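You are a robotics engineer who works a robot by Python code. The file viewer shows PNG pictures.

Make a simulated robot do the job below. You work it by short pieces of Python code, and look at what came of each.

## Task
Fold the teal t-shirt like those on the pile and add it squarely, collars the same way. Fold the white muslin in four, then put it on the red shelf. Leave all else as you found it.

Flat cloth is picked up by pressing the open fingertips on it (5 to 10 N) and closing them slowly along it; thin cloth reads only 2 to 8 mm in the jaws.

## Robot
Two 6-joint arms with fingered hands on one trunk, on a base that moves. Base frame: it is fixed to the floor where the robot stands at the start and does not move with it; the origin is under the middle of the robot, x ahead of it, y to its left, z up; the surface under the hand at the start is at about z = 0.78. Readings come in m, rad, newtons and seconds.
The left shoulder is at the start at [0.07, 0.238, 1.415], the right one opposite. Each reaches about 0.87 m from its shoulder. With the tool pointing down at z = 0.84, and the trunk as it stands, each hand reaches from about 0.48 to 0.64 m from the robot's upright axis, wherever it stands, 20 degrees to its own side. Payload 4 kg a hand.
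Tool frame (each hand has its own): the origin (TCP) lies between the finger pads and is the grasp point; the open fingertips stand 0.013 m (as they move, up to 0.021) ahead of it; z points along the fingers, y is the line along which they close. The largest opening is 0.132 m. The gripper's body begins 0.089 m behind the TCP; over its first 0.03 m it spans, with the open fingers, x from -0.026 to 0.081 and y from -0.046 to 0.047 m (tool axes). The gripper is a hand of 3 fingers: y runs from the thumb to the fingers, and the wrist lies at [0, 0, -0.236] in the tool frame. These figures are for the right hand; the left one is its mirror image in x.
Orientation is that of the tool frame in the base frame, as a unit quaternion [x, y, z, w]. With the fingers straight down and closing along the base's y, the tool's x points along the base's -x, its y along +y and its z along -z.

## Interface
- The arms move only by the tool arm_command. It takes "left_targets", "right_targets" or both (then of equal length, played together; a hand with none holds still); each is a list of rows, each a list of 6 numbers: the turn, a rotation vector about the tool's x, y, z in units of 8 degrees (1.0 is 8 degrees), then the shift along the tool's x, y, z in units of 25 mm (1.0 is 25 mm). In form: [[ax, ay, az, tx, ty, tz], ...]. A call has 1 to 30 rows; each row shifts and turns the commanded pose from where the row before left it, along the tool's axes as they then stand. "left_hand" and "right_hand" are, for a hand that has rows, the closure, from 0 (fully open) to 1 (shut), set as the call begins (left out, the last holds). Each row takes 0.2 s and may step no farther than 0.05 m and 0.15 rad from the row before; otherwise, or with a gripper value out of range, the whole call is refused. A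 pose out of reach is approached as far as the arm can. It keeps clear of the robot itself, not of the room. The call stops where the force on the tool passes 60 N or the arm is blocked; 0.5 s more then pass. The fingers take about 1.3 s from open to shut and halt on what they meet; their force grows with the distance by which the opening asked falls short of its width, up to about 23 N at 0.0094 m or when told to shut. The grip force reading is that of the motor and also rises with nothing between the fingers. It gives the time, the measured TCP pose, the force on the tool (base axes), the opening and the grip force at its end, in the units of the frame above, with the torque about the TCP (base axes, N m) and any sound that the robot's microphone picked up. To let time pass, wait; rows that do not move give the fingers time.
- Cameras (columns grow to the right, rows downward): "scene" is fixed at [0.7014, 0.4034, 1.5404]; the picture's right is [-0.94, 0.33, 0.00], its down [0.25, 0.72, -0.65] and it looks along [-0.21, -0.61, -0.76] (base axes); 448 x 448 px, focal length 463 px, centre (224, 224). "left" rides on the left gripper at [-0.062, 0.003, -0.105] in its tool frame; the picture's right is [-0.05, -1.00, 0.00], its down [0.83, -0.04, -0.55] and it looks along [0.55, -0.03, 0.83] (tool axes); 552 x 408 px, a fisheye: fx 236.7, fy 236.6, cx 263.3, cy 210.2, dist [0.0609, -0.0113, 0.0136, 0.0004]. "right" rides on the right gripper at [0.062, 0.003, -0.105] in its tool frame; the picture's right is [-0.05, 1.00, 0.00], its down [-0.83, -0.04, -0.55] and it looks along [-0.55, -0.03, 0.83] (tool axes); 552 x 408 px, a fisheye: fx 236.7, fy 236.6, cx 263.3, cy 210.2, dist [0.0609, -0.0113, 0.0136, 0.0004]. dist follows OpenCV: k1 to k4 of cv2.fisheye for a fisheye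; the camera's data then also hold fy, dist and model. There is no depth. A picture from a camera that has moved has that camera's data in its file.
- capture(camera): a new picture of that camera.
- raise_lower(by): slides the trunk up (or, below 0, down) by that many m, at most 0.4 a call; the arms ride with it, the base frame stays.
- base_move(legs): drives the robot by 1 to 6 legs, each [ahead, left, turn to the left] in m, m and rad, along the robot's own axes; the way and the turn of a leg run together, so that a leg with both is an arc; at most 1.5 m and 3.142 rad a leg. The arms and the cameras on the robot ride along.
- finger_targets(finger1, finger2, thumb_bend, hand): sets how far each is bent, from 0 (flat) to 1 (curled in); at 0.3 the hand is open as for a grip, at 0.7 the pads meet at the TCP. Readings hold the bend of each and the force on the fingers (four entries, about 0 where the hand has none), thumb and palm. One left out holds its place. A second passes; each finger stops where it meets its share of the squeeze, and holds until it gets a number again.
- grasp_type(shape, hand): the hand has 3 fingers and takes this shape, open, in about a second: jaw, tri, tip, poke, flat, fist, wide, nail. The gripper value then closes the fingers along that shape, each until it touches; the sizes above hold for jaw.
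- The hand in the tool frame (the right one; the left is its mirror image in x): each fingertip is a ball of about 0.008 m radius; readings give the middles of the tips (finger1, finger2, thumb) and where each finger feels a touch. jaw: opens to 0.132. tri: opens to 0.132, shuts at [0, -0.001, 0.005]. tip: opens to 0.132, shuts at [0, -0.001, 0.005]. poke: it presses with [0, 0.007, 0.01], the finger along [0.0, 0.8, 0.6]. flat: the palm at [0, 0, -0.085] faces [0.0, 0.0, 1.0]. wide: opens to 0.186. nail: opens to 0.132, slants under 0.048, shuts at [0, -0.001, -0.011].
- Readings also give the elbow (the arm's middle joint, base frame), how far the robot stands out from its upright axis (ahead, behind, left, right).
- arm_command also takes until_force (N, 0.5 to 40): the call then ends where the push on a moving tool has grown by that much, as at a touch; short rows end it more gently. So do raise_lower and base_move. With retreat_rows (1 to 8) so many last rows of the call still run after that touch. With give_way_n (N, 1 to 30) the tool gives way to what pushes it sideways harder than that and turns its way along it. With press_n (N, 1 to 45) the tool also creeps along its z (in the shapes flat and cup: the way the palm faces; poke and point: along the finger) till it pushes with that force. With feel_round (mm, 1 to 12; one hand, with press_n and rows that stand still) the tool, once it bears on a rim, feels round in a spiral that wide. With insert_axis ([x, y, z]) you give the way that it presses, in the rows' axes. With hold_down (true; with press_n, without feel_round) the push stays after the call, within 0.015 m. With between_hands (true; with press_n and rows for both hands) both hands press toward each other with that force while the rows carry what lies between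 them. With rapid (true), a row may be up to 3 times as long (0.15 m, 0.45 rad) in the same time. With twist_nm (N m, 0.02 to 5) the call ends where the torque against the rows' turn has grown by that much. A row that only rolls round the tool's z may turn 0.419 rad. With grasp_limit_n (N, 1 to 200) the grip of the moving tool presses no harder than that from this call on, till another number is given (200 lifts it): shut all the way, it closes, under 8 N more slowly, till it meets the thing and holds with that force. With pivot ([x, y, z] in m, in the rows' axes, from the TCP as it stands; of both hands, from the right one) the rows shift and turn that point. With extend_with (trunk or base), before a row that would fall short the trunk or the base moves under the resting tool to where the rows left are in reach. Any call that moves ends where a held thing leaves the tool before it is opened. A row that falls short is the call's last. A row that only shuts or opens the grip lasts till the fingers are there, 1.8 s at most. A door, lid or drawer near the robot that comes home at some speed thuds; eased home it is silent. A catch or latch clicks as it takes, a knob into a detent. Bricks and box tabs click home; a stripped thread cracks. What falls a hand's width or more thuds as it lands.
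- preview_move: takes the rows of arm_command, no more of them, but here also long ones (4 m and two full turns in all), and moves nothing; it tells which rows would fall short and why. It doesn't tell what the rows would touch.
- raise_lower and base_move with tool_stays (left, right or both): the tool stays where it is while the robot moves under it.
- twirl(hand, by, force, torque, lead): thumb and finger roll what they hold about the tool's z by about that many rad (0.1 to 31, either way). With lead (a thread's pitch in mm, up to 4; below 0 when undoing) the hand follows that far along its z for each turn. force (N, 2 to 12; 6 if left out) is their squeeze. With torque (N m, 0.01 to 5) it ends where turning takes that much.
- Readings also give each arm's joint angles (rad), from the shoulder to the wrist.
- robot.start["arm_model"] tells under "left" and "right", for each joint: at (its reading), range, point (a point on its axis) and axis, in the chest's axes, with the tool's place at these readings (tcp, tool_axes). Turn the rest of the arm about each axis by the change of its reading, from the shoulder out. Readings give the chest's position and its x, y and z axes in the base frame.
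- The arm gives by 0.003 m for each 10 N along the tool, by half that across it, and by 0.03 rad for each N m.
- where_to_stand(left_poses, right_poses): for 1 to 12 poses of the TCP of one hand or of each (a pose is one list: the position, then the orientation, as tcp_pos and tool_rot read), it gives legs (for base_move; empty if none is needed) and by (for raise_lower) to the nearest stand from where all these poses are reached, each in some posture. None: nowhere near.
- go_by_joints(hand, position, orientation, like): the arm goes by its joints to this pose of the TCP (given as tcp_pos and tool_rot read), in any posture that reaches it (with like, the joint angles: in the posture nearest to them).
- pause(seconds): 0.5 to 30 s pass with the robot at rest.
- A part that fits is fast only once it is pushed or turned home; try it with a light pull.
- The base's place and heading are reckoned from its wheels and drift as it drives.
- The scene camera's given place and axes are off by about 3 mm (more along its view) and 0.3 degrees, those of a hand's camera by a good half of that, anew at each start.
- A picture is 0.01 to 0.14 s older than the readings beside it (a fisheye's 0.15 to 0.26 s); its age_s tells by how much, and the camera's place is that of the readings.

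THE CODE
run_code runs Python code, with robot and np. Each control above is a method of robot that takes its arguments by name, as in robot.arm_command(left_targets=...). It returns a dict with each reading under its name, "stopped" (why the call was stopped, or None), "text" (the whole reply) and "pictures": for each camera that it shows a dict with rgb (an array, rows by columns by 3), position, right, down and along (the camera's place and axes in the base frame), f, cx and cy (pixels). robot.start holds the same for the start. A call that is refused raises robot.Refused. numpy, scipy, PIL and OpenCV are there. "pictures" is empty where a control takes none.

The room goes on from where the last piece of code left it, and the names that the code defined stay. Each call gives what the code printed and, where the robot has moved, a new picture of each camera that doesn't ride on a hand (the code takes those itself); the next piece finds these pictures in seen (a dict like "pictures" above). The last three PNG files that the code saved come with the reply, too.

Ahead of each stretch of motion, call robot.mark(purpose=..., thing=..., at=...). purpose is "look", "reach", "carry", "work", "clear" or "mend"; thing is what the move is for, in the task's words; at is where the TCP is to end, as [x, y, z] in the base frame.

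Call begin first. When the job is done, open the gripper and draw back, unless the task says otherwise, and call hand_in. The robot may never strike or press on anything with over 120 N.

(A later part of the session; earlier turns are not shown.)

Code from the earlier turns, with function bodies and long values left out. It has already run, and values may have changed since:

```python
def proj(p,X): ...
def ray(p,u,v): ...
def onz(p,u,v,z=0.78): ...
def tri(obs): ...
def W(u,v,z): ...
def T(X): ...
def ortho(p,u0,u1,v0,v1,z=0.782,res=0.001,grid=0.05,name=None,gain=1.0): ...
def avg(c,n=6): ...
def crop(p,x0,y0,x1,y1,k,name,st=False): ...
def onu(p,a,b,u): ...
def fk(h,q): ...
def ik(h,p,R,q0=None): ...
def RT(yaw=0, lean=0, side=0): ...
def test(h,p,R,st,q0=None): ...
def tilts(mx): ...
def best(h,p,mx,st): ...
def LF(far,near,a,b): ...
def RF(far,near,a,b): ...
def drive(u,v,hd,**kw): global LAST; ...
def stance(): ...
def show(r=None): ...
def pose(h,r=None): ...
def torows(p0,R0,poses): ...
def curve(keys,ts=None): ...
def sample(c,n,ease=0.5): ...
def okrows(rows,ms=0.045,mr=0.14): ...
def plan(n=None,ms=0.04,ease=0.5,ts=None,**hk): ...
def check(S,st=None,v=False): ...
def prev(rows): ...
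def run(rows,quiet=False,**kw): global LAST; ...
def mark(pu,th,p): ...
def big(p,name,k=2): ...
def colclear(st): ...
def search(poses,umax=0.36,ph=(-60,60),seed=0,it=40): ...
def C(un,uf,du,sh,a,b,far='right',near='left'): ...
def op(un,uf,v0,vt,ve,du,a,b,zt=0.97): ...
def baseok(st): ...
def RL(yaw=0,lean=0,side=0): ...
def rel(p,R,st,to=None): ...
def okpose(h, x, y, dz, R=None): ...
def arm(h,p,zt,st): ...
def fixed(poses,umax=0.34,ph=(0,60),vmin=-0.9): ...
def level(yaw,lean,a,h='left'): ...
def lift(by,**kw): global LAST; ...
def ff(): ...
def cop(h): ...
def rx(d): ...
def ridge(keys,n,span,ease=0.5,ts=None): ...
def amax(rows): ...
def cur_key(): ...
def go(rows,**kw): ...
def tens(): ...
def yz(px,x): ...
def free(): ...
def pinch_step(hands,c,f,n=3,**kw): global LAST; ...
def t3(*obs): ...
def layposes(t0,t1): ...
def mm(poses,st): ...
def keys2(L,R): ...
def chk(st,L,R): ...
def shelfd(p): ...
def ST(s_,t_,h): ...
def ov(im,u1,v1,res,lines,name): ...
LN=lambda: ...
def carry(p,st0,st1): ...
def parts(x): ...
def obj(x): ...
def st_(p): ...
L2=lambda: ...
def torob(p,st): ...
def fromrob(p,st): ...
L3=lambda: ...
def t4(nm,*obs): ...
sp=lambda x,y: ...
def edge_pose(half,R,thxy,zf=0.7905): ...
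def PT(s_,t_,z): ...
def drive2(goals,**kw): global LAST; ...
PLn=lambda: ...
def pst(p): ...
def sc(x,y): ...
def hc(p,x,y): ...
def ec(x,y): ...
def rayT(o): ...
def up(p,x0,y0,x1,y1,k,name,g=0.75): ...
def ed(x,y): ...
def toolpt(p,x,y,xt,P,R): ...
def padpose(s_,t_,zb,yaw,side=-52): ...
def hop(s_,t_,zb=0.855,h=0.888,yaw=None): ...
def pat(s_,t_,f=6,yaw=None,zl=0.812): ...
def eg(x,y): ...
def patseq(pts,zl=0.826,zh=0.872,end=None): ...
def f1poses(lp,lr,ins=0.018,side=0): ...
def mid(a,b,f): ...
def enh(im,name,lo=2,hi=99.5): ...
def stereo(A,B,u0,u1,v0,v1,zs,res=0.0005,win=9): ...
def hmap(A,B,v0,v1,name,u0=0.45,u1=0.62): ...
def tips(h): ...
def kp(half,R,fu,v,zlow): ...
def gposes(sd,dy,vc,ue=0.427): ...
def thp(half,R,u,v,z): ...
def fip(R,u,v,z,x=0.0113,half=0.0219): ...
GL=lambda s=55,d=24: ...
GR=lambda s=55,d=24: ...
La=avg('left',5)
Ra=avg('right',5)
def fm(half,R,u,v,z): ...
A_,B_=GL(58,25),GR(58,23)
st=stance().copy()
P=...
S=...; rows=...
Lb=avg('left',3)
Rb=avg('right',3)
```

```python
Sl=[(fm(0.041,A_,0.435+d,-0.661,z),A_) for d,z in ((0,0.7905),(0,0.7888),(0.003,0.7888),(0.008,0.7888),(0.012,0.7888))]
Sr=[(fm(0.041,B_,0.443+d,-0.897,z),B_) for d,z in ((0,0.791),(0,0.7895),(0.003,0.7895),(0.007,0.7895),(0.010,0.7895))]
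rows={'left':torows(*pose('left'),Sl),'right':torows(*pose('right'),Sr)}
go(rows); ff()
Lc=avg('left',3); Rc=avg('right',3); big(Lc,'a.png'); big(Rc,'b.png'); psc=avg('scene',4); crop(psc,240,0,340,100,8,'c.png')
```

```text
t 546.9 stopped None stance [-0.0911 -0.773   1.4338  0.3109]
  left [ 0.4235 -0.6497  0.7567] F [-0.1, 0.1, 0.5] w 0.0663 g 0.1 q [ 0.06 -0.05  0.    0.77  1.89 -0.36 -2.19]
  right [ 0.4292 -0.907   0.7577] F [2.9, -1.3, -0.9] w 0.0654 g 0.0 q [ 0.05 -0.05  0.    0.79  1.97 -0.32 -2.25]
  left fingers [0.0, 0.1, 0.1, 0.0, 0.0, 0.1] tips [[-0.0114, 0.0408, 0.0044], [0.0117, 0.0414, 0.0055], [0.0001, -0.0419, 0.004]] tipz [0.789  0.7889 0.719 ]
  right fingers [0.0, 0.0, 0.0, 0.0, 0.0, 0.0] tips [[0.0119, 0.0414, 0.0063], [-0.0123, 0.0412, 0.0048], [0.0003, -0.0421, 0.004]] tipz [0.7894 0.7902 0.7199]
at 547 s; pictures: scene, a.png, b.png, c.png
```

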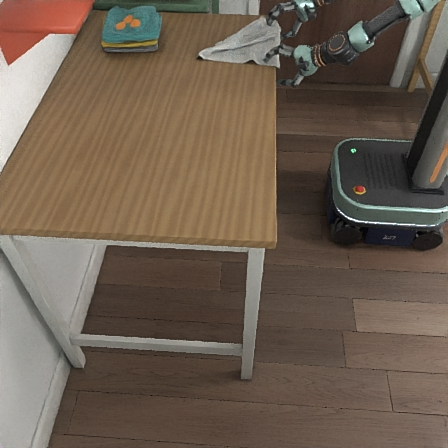

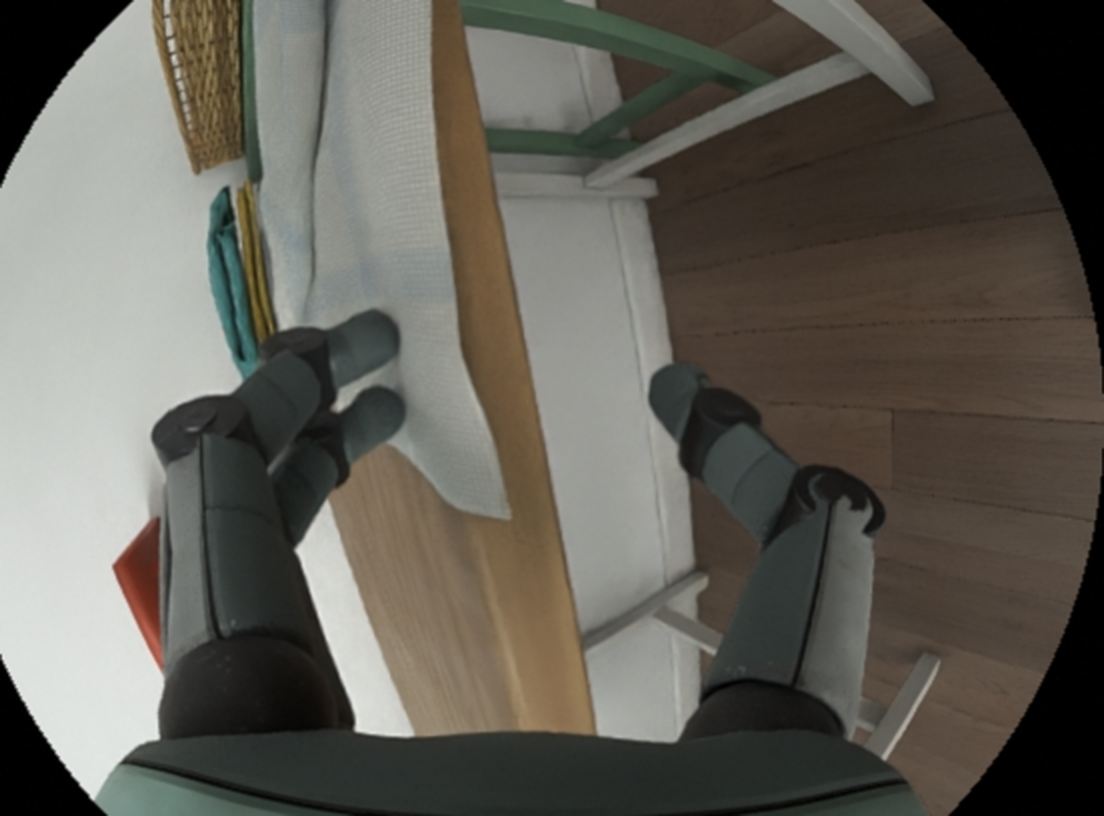

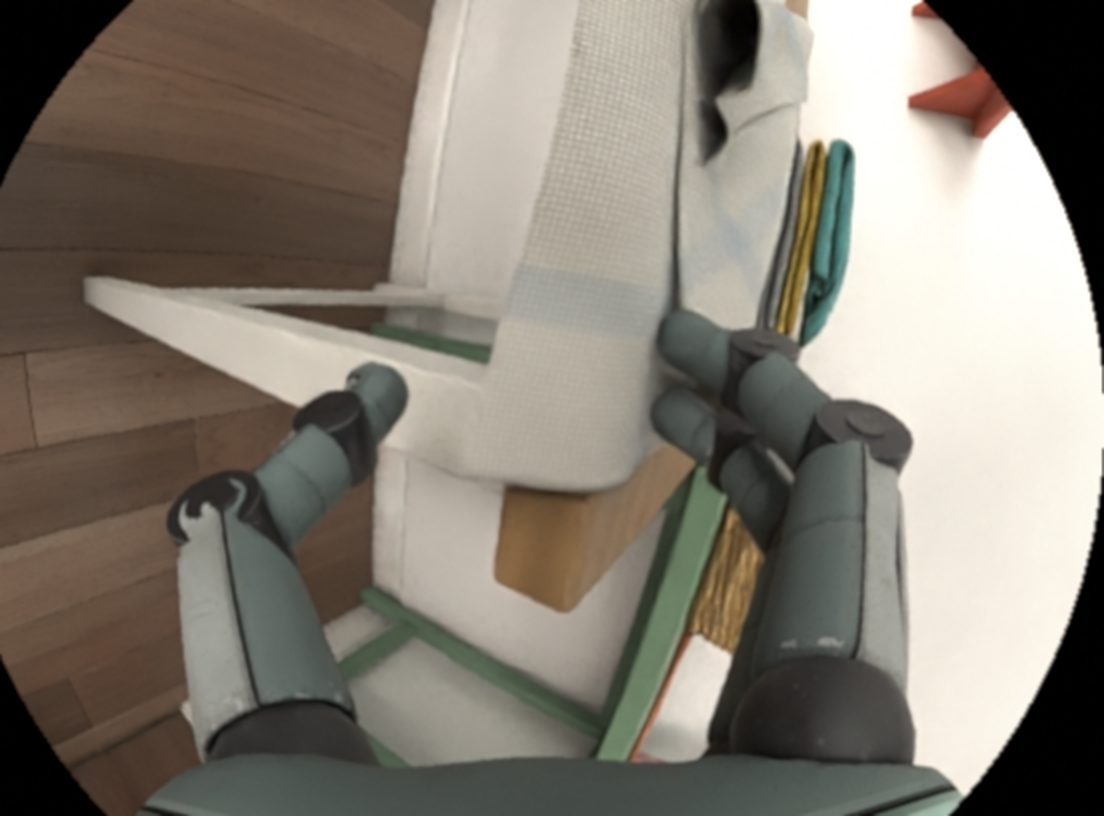

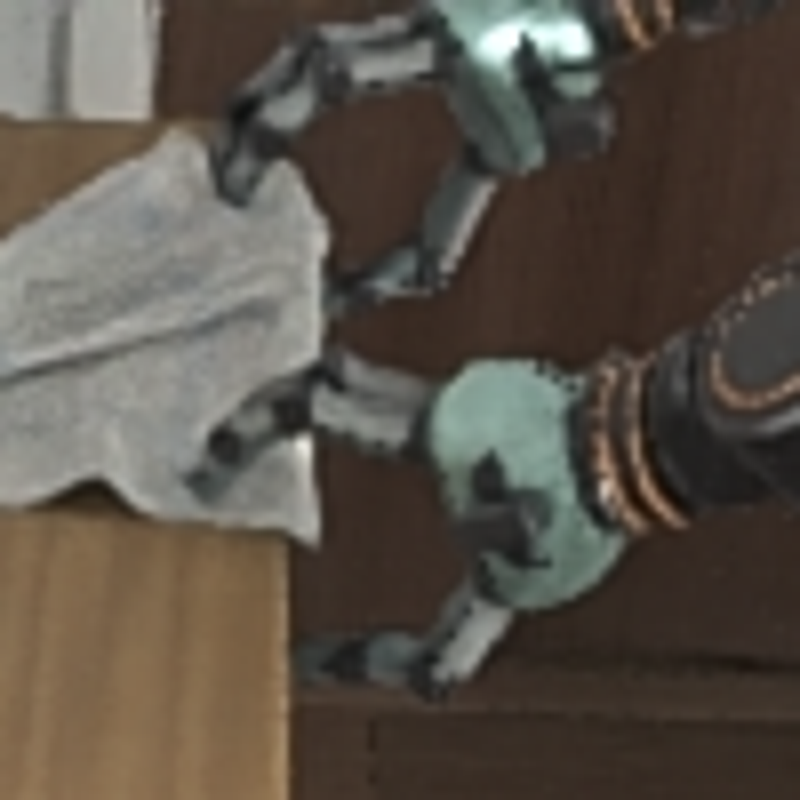

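```python
def scp(x,y,x0=240,y0=0,k=8): return (psc,x0+x/k-0.5,y0+y/k-0.5)
for z in (0.77,0.775,0.78): print(z,'NL',T(onz(*hc(Lc,510,519),z=z)),T(onz(*hc(Lc,490,420),z=z)),T(onz(*hc(Lc,465,355),z=z)))
print('scene NL',T(onz(*scp(318,546),z=0.777)),'scene table edge',T(onz(*scp(288,560),z=0.78)))
t3(hc(Rb,478,466),hc(Rc,473,478),hc(Ra,582,340))
t3(hc(Rb,512,302),hc(Rc,510,292),hc(Ra,607,263))
```

```text
0.77 NL [ 0.419  -0.6199  0.77  ] [ 0.419  -0.6463  0.77  ] [ 0.4264 -0.6624  0.77  ]
0.775 NL [ 0.4078 -0.6252  0.775 ] [ 0.4077 -0.6487  0.775 ] [ 0.4143 -0.6631  0.775 ]
0.78 NL [ 0.3966 -0.6305  0.78  ] [ 0.3965 -0.6511  0.78  ] [ 0.4023 -0.6638  0.78  ]
scene NL [ 0.4016 -0.636   0.777 ] scene table edge [ 0.4134 -0.6205  0.78  ]
[ 0.4046 -0.9246  0.7596] [0.0019 0.0006 0.0013]
[ 0.4275 -0.8834  0.7468] [0.0022 0.0012 0.001 ]
at 547 s; pictures: none, as the robot has not moved
```

```python
def thb(R,u,v,z,half=0.042): return (np.array([u,v,z])-R@np.array([0,-half,0.004]),R)
Sl=[thb(A_,*p) for p in ((0.4015,-0.642,0.719),(0.4015,-0.642,0.726),(0.405,-0.642,0.742),(0.408,-0.642,0.756),(0.408,-0.642,0.766),(0.408,-0.642,0.775),(0.408,-0.642,0.783))]
Sr=[thb(B_,*p) for p in ((0.412,-0.914,0.724),(0.415,-0.912,0.734),(0.4185,-0.911,0.745),(0.4185,-0.911,0.753),(0.417,-0.911,0.763),(0.416,-0.911,0.773),(0.417,-0.911,0.783))]
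rows={'left':torows(*pose('left'),Sl),'right':torows(*pose('right'),Sr)}; check({'left':Sl,'right':Sr})
mark('mend','white muslin',Sr[-1][0])
go(rows); ff()
Lc=avg('left',3); Rc=avg('right',3); big(Lc,'a.png'); big(Rc,'b.png'); psc=avg('scene',4); crop(psc,240,0,340,100,8,'c.png')
```

```text
left n 7 min margin 0.018 reach 0.026 q1 -0.07 q5 0.37 shelf wrist 0.633 elbow 0.845
right n 7 min margin 0.021 reach 0.029 q1 -0.05 q5 0.34 shelf wrist 0.773 elbow 0.964
t 548.7 stopped None stance [-0.0911 -0.773   1.4338  0.3109]
  left [ 0.4245 -0.6499  0.8202] F [0.4, -0.3, -0.3] w 0.066 g 0.0 q [-0.11 -0.06  0.    1.22  1.14 -0.38 -1.41]
  right [ 0.4346 -0.9041  0.8211] F [2.8, -1.5, -1.3] w 0.0654 g 0.1 q [-0.1  -0.06  0.    1.21  1.1  -0.34 -1.35]
  left fingers [0.0, 0.1, 0.0, 0.0, 0.0, 0.1] tips [[-0.0114, 0.0408, 0.0044], [0.0121, 0.0415, 0.005], [0.0001, -0.0419, 0.004]] tipz [0.8524 0.8527 0.7826]
  right fingers [0.0, 0.0, 0.0, 0.1, 0.1, 0.0] tips [[0.0119, 0.0414, 0.0063], [-0.0123, 0.0412, 0.0048], [0.0003, -0.0421, 0.004]] tipz [0.8529 0.8534 0.7833]
at 549 s; pictures: scene, a.png, b.png, c.png
```

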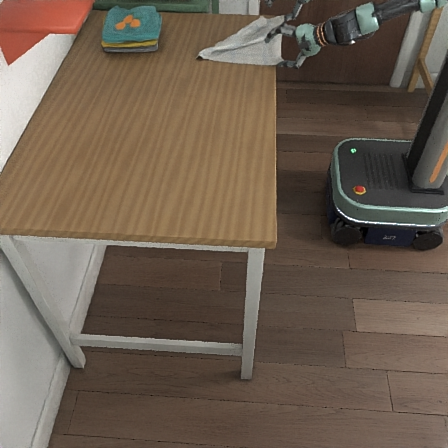

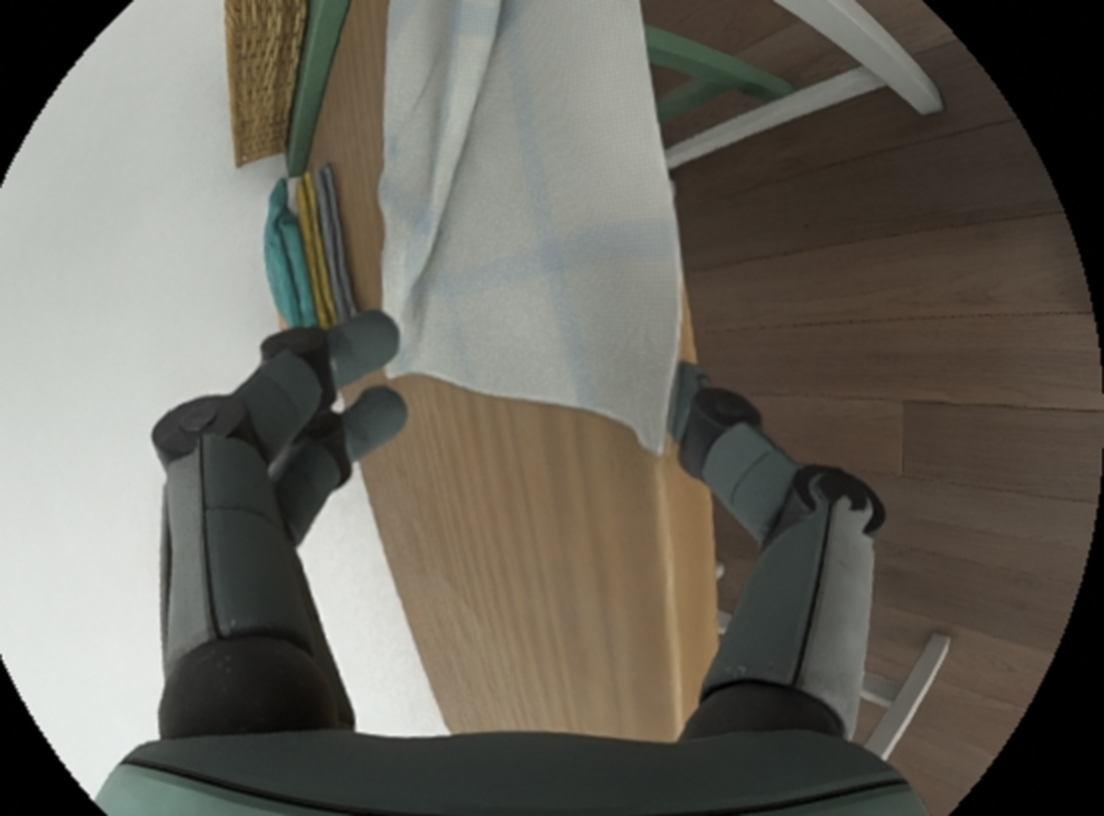

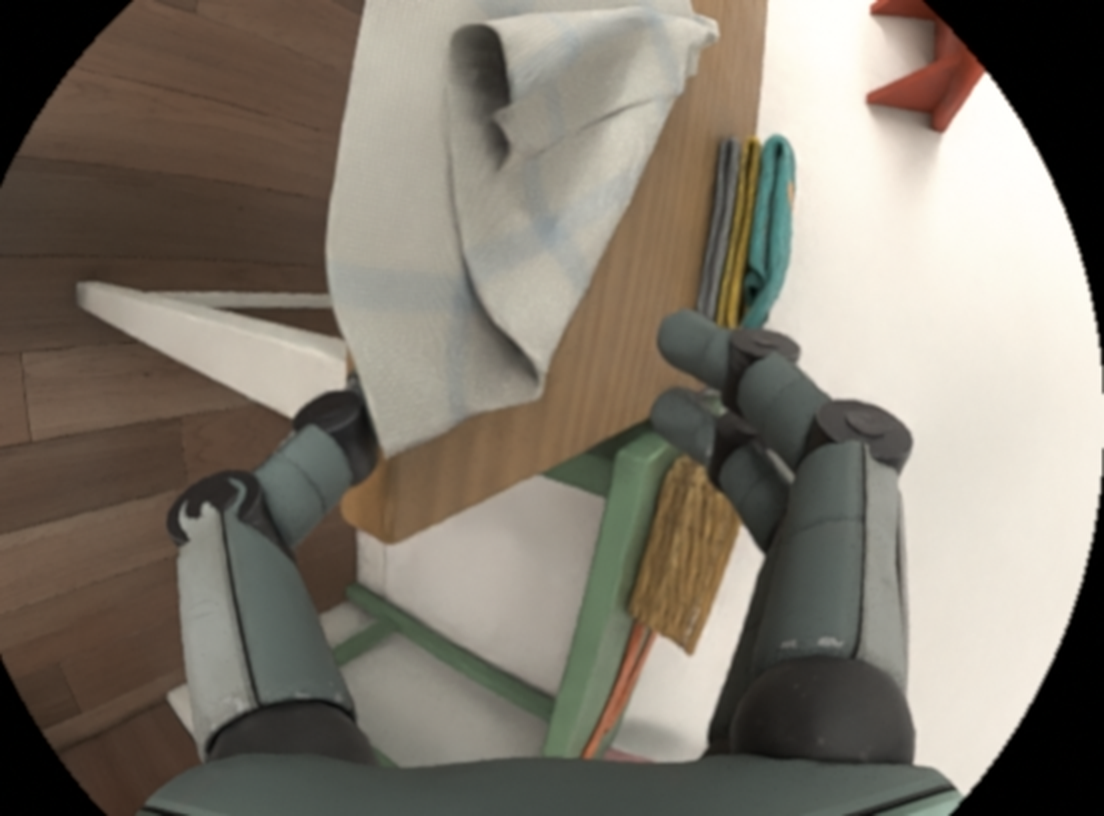

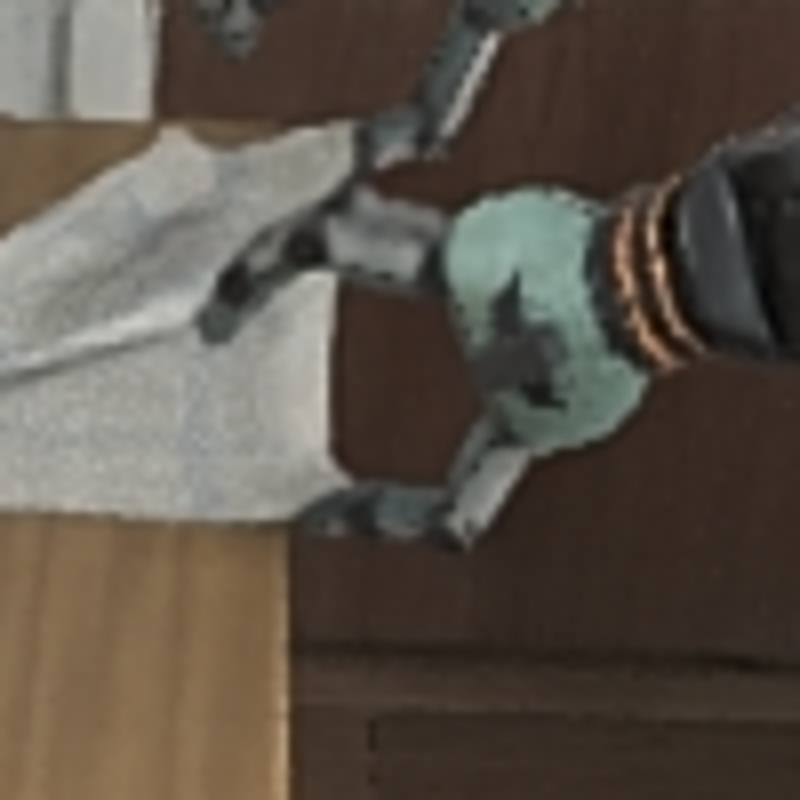

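```python
def step(c,h0,h1,pl,pr,n=3):
    hs=[h0+(h1-h0)*f for f in np.linspace(0,1,n+1)[1:]**1.5]
    Sl=[thb(A_,*pl,half=h) for h in hs]; Sr=[thb(B_,*pr,half=h) for h in hs]
    rows={'left':torows(*pose('left'),Sl),'right':torows(*pose('right'),Sr)}
    go(rows,left_hand=c,right_hand=c,quiet=True)
Sl=[thb(A_,*p) for p in ((0.409,-0.642,0.790),(0.416,-0.643,0.793))]; Sr=[thb(B_,*p) for p in ((0.417,-0.911,0.789),(0.419,-0.911,0.793))]
go({'left':torows(*pose('left'),Sl),'right':torows(*pose('right'),Sr)},quiet=True)
step(0.7,0.042,0.029,(0.416,-0.643,0.793),(0.419,-0.911,0.793),4); ff()
step(0.85,0.029,0.019,(0.416,-0.643,0.793),(0.419,-0.911,0.793),3); ff()
Lc=avg('left',3); Rc=avg('right',3); crop(Lc,190,110,370,260,6,'a.png'); crop(Rc,170,110,350,260,6,'b.png')
```

```text
left fingers [0.0, 0.1, 0.1, 0.1, 0.0, 0.0] tips [[-0.0118, 0.0278, 0.005], [0.012, 0.0283, 0.005], [-0.0001, -0.0273, 0.0036]] tipz [0.8417 0.842  0.7958]
  right fingers [0.0, 0.1, 0.0, 0.0, 0.0, 0.1] tips [[0.0121, 0.0274, 0.0049], [-0.0122, 0.0265, 0.0048], [0.0002, -0.0273, 0.0045]] tipz [0.8409 0.8403 0.7949]
  left fingers [0.1, 0.0, 0.0, 0.0, 0.0, 0.1] tips [[-0.012, 0.0156, 0.0052], [0.012, 0.0167, 0.0052], [0.0003, -0.0166, 0.0029]] tipz [0.8211 0.8221 0.795 ]
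  right fingers [0.0, 0.1, 0.0, 0.1, 0.0, 0.0] tips [[0.012, 0.0164, 0.0037], [-0.012, 0.0149, 0.0043], [0.0004, -0.016, 0.0037]] tipz [0.8233 0.8217 0.7957]
at 552 s; pictures: scene, a.png, b.png
```

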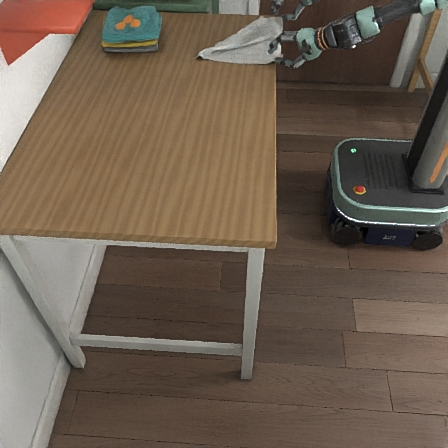

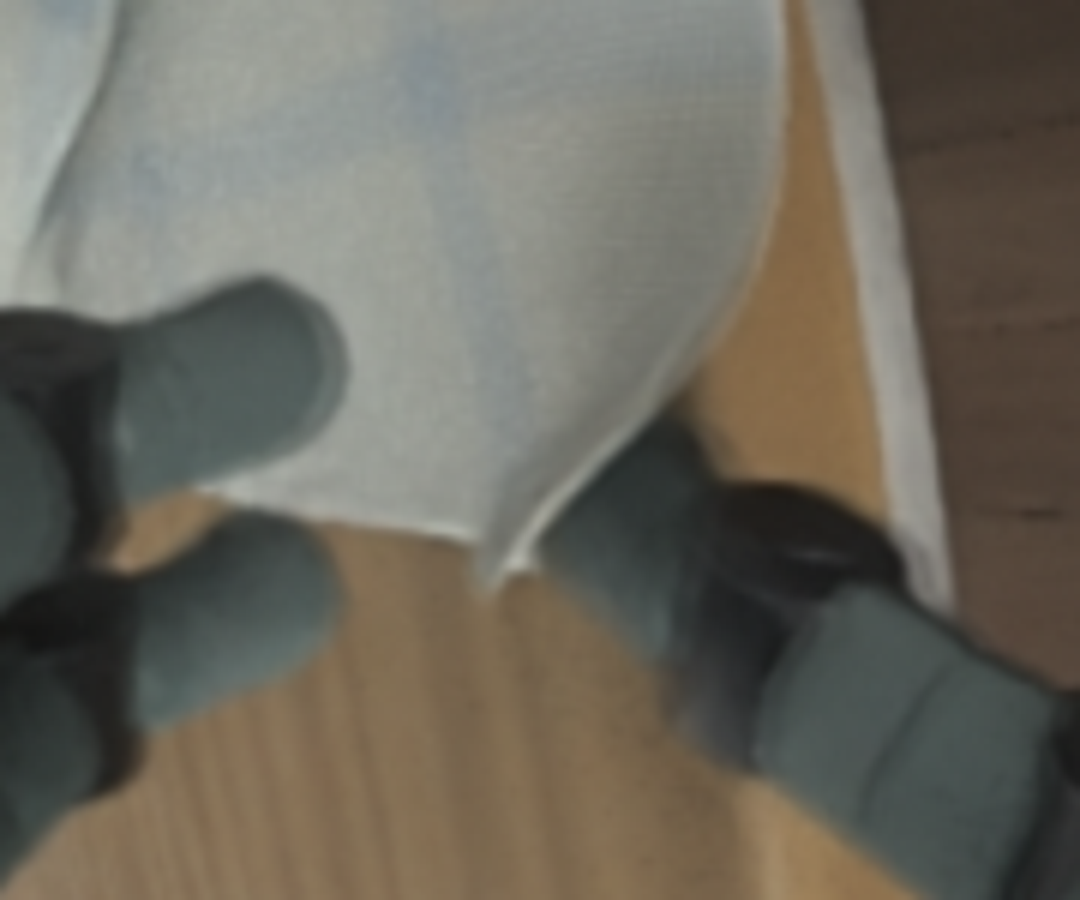

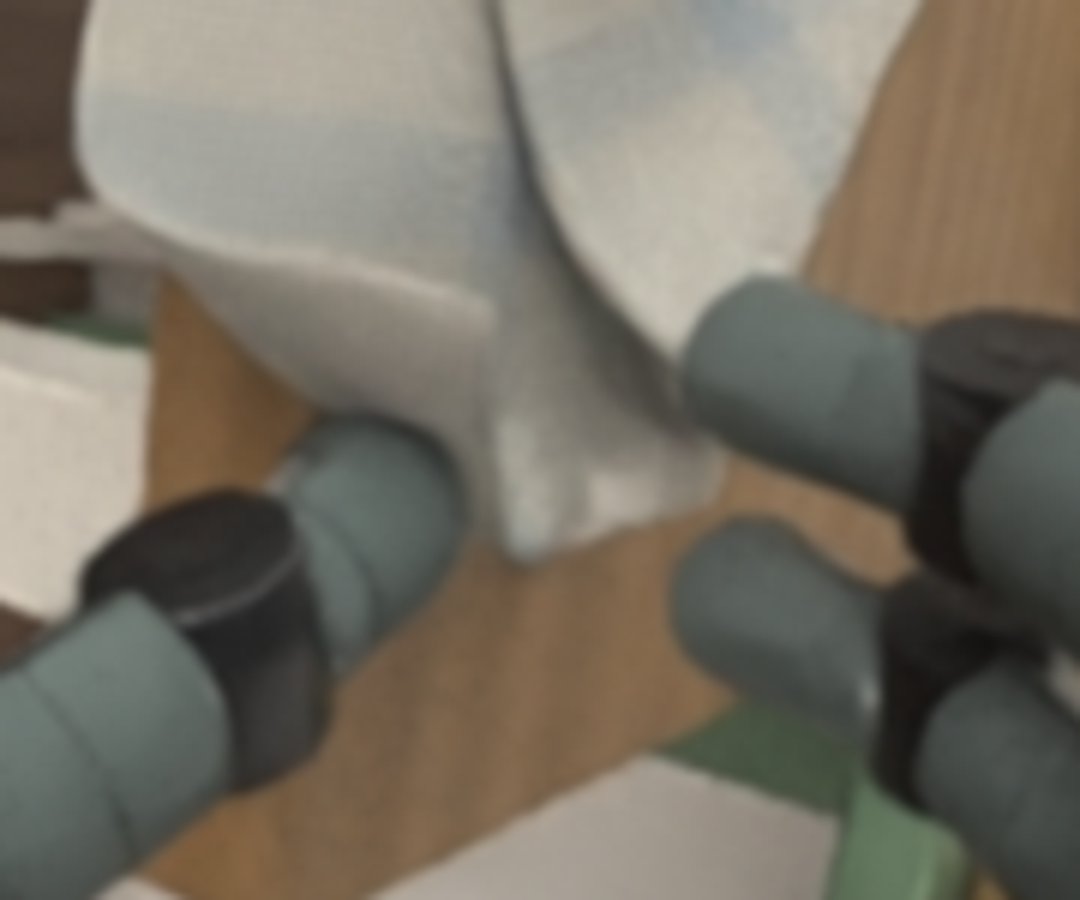

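```python
Sl=[thb(A_,0.416,-0.643,0.793,half=h) for h in (0.017,0.013,0.010,0.009,0.009)]; Sr=[thb(B_,0.4195,-0.911,0.793,half=h) for h in (0.017,0.013,0.010,0.009,0.009)]
go({'left':torows(*pose('left'),Sl),'right':torows(*pose('right'),Sr)},left_hand=1,right_hand=1); ff()
Lc=avg('left',3); Rc=avg('right',3); crop(Lc,190,110,370,260,6,'a.png'); crop(Rc,170,110,350,260,6,'b.png')
```

```text
t 554.0 stopped None stance [-0.0911 -0.773   1.4338  0.3109]
  left [ 0.4177 -0.6434  0.8032] F [0.0, -0.5, 0.1] w 0.0 g 14.2 q [-0.09 -0.04  0.    1.14  1.33 -0.36 -1.6 ]
  right [ 0.421  -0.9104  0.8021] F [3.2, -1.6, -0.8] w 0.0 g 13.9 q [-0.1  -0.05  0.    1.14  1.33 -0.32 -1.59]
  left fingers [0.0, 0.0, 0.0, 0.1, 0.1, 0.0] tips [[-0.0117, 0.005, 0.0064], [0.0124, 0.0051, 0.0069], [0.0003, -0.0073, 0.0049]] tipz [0.8041 0.8039 0.7944]
  right fingers [0.0, 0.0, 0.0, 0.1, 0.1, 0.0] tips [[0.0123, 0.0054, 0.0062], [-0.0128, 0.0021, 0.0048], [0.0, -0.0037, 0.0044]] tipz [0.8033 0.8014 0.7966]
at 555 s; pictures: scene, a.png, b.png
```

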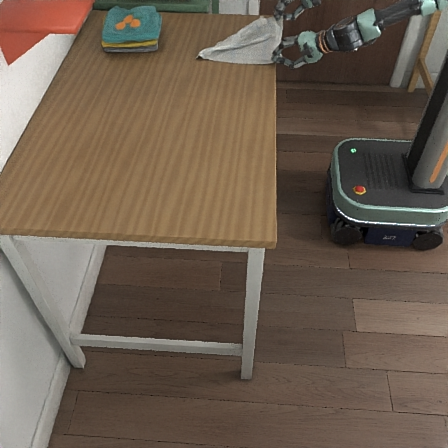

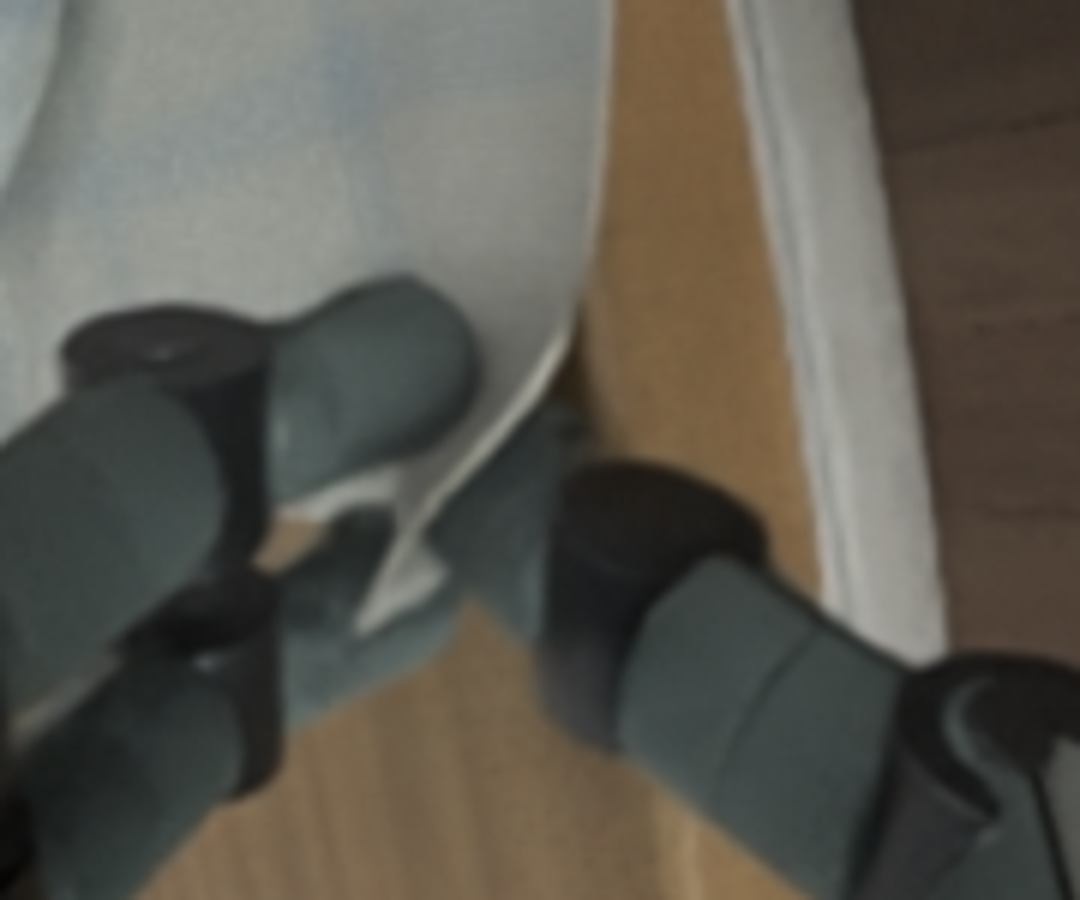

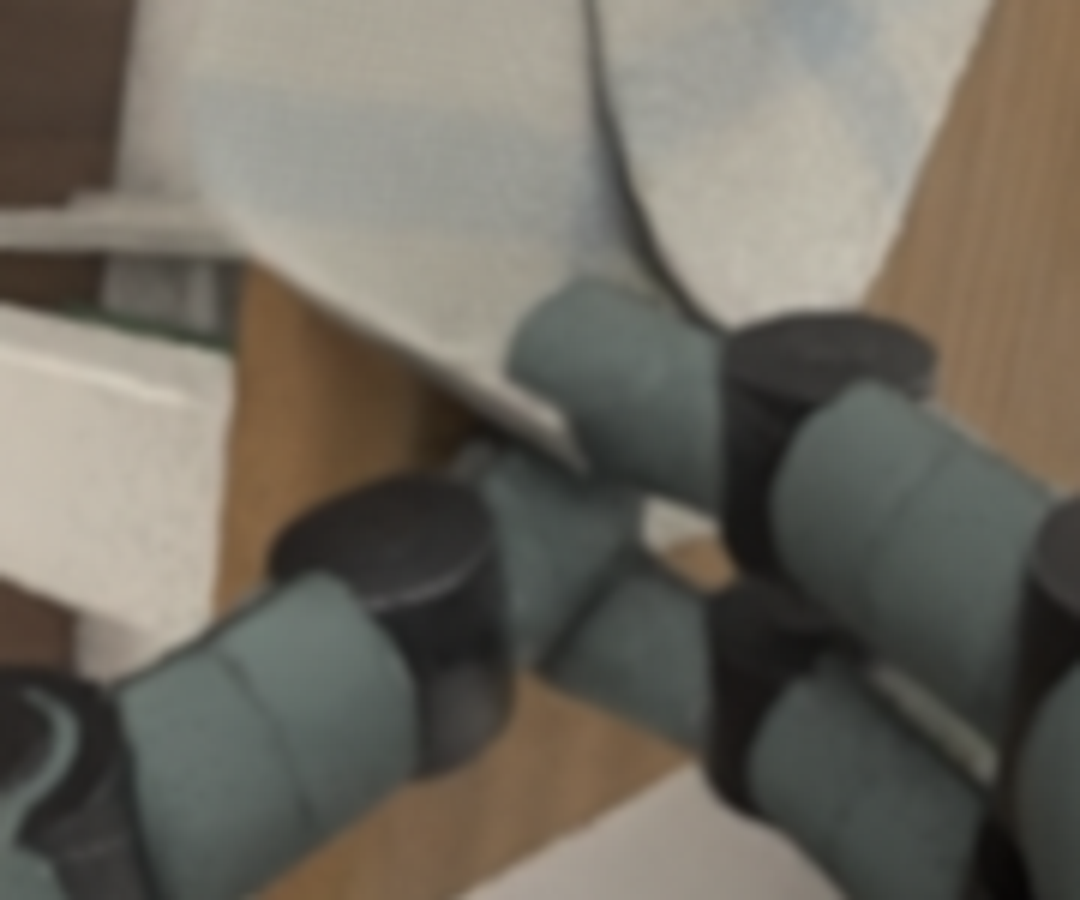

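```python
show()
mark('mend','white muslin',(0.445,-0.910,0.865))
rows,S=plan(ms=0.018,left=[((0.442,-0.6434,0.865),GL(56,25))],right=[((0.445,-0.9104,0.865),GR(56,23))]); check(S)
go(rows); ff()
Lc=avg('left',3); Rc=avg('right',3); big(Lc,'a.png'); big(Rc,'b.png'); psc=avg('scene',4); crop(psc,190,0,320,90,8,'c.png')
```

```text
t 554.0 stopped None stance [-0.0911 -0.773   1.4338  0.3109]
  left [ 0.4177 -0.6434  0.8032] F [0.0, -0.5, 0.1] w 0.0 g 14.2 q [-0.09 -0.04  0.    1.14  1.33 -0.36 -1.6 ]
  right [ 0.421  -0.9104  0.8021] F [3.2, -1.6, -0.8] w 0.0 g 13.9 q [-0.1  -0.05  0.    1.14  1.33 -0.32 -1.59]
left n 5 min margin 0.040 reach 0.075 q1 -0.07 q5 0.50 shelf wrist 0.606 elbow 0.894
right n 5 min margin 0.048 reach 0.076 q1 -0.05 q5 0.47 shelf wrist 0.760 elbow 1.008
t 556.5 stopped None stance [-0.0911 -0.773   1.4338  0.3109]
  left [ 0.4417 -0.6429  0.8645] F [0.1, -0.2, -0.2] w 0.0 g 14.4 q [-0.12 -0.06  0.    1.42  0.74 -0.51 -0.98]
  right [ 0.4452 -0.9104  0.8652] F [3.1, -1.6, -1.4] w 0.0 g 13.1 q [-0.13 -0.07  0.    1.43  0.69 -0.47 -0.92]
  left fingers [0.1, 0.0, 0.0, 0.0, 0.1, 0.1] tips [[-0.0108, 0.0045, 0.0047], [0.0121, 0.0042, 0.0068], [0.0001, -0.0051, 0.0052]] tipz [0.8656 0.8641 0.8574]
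  right fingers [0.0, 0.1, 0.1, 0.0, 0.0, 0.0] tips [[0.0115, 0.0028, 0.0053], [-0.0117, 0.0011, 0.0045], [0.0, -0.002, 0.0031]] tipz [0.8646 0.8636 0.8618]
at 558 s; pictures: scene, a.png, b.png, c.png
```

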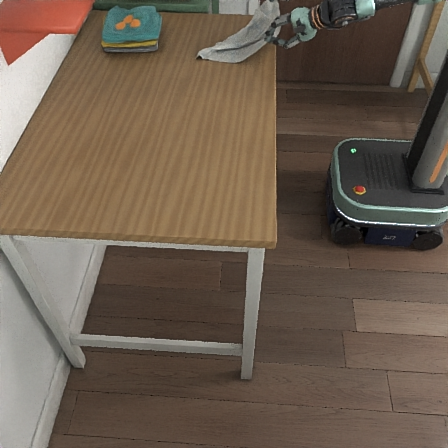

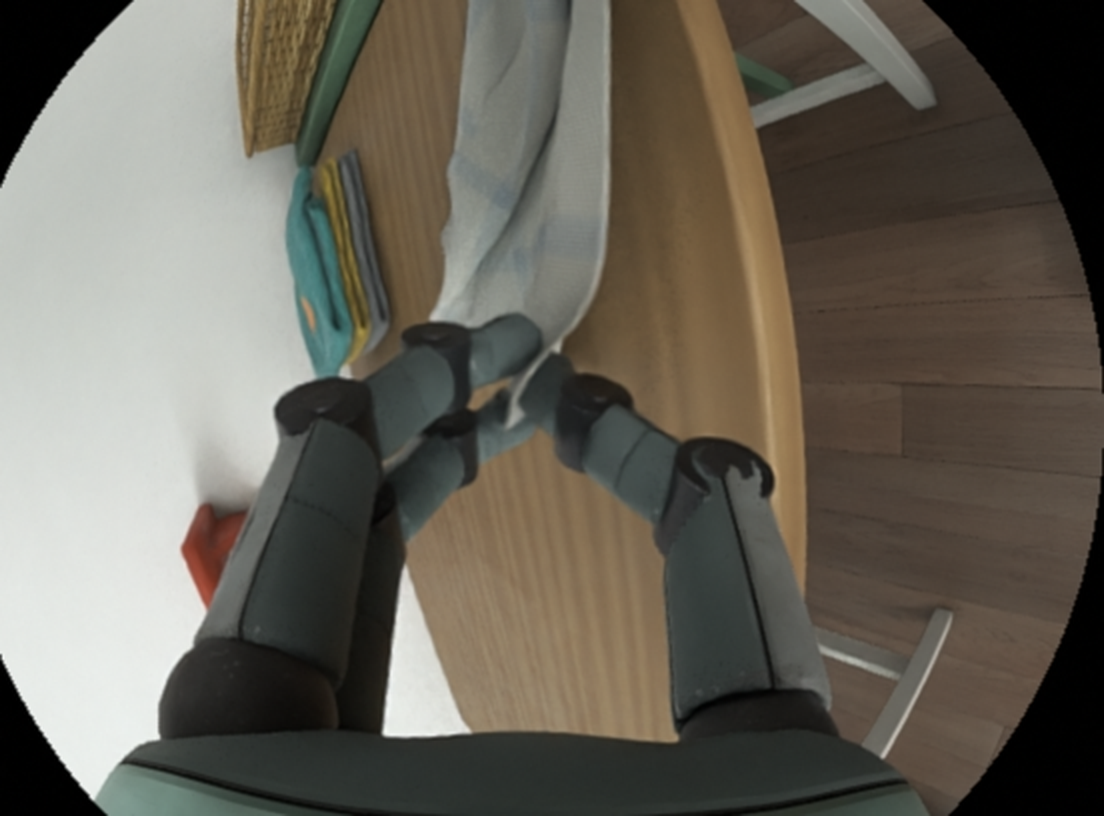

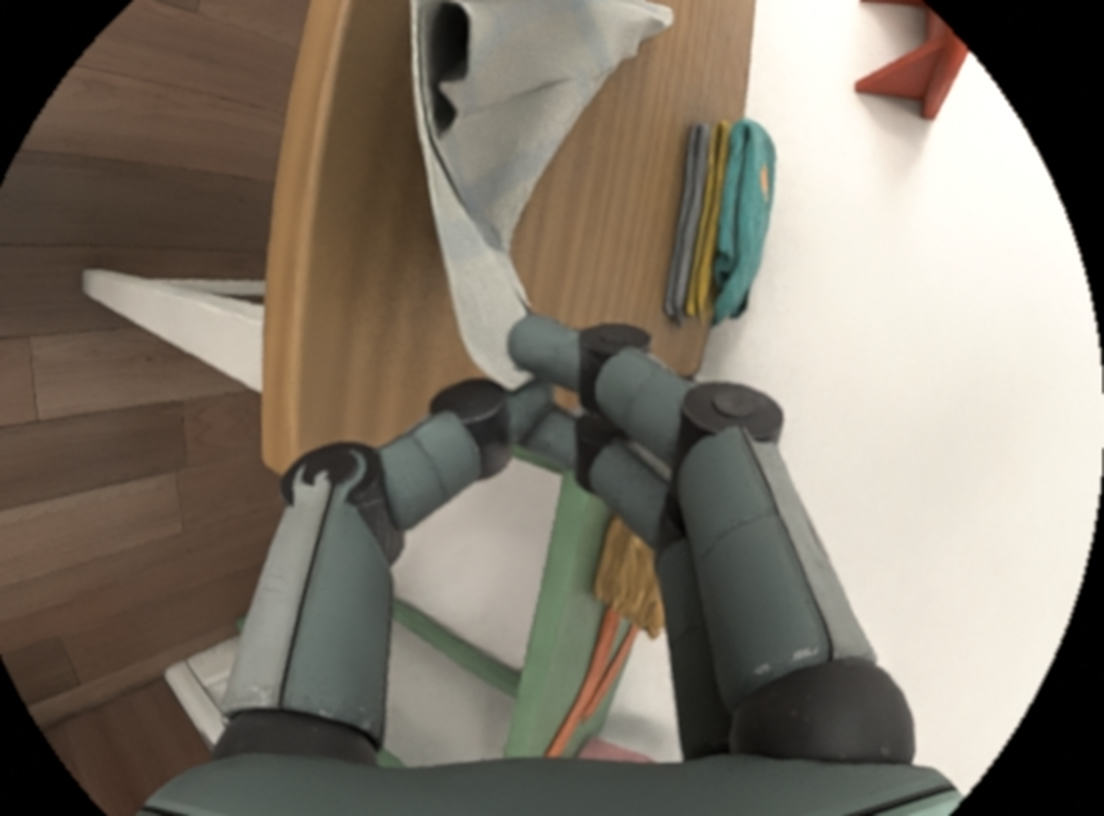

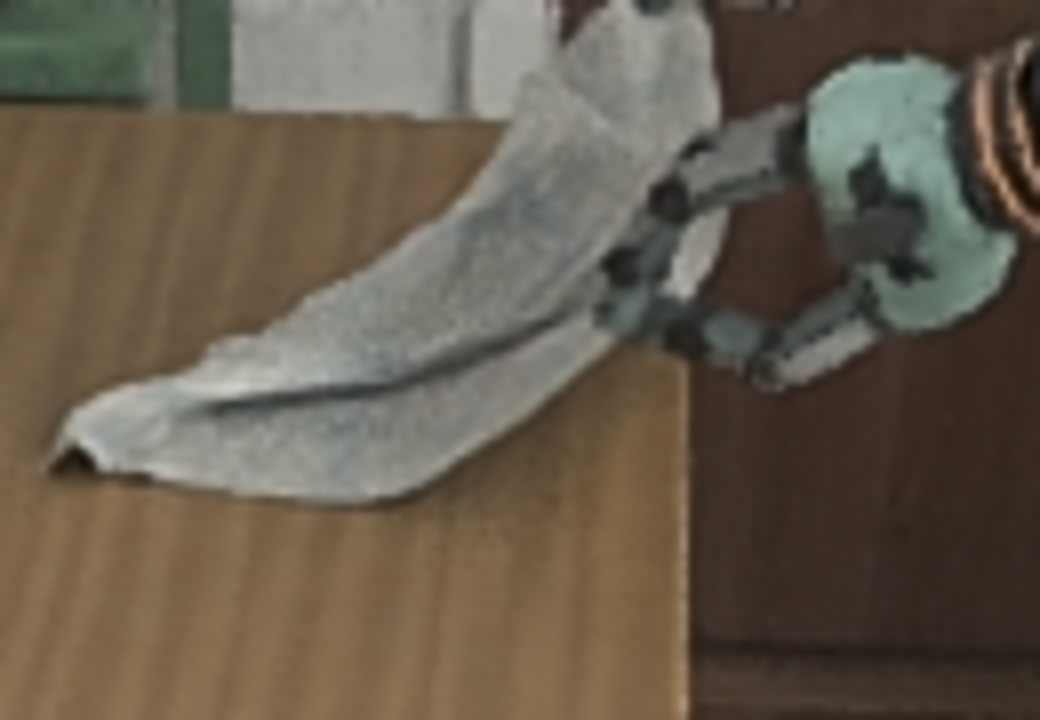

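```python
mark('mend','white muslin',(0.52,-0.909,1.11))
rows,S=plan(ms=0.02,left=[((0.49,-0.644,0.98),GL(62,25)),((0.52,-0.644,1.11),GL(72,25))],right=[((0.492,-0.909,0.98),GR(62,23)),((0.522,-0.909,1.11),GR(72,23))]); check(S)
go(rows); ff()
Lc=avg('left',3); Rc=avg('right',3); big(Lc,'a.png'); big(Rc,'b.png'); psc=avg('scene',4); crop(psc,190,0,320,90,8,'c.png')
```

```text
left n 17 min margin 0.026 reach 0.118 q1 -0.08 q5 0.77 shelf wrist 0.562 elbow 0.863
right n 17 min margin 0.032 reach 0.118 q1 -0.05 q5 0.75 shelf wrist 0.731 elbow 0.982
t 561.8 stopped None stance [-0.0911 -0.773   1.4338  0.3109]
  left [ 0.5189 -0.6441  1.1109] F [0.5, 0.0, -0.3] w 0.0 g 14.2 q [-0.01 -0.05  0.    1.9   0.6  -0.77 -0.65]
  right [ 0.5222 -0.9084  1.11  ] F [2.9, -1.7, -1.5] w 0.0 g 14.7 q [-0.02 -0.07  0.    1.91  0.52 -0.76 -0.59]
  left fingers [0.0, 0.0, 0.0, 0.0, 0.1, 0.0] tips [[-0.0108, 0.0045, 0.0047], [0.0121, 0.0042, 0.0068], [0.0001, -0.0051, 0.0052]] tipz [1.1138 1.1128 1.1045]
  right fingers [0.1, 0.0, 0.1, 0.1, 0.0, 0.0] tips [[0.0119, 0.002, 0.0047], [-0.0117, 0.0011, 0.0045], [0.0, -0.002, 0.0031]] tipz [1.1105 1.1096 1.1071]
at 564 s; pictures: scene, a.png, b.png, c.png
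```

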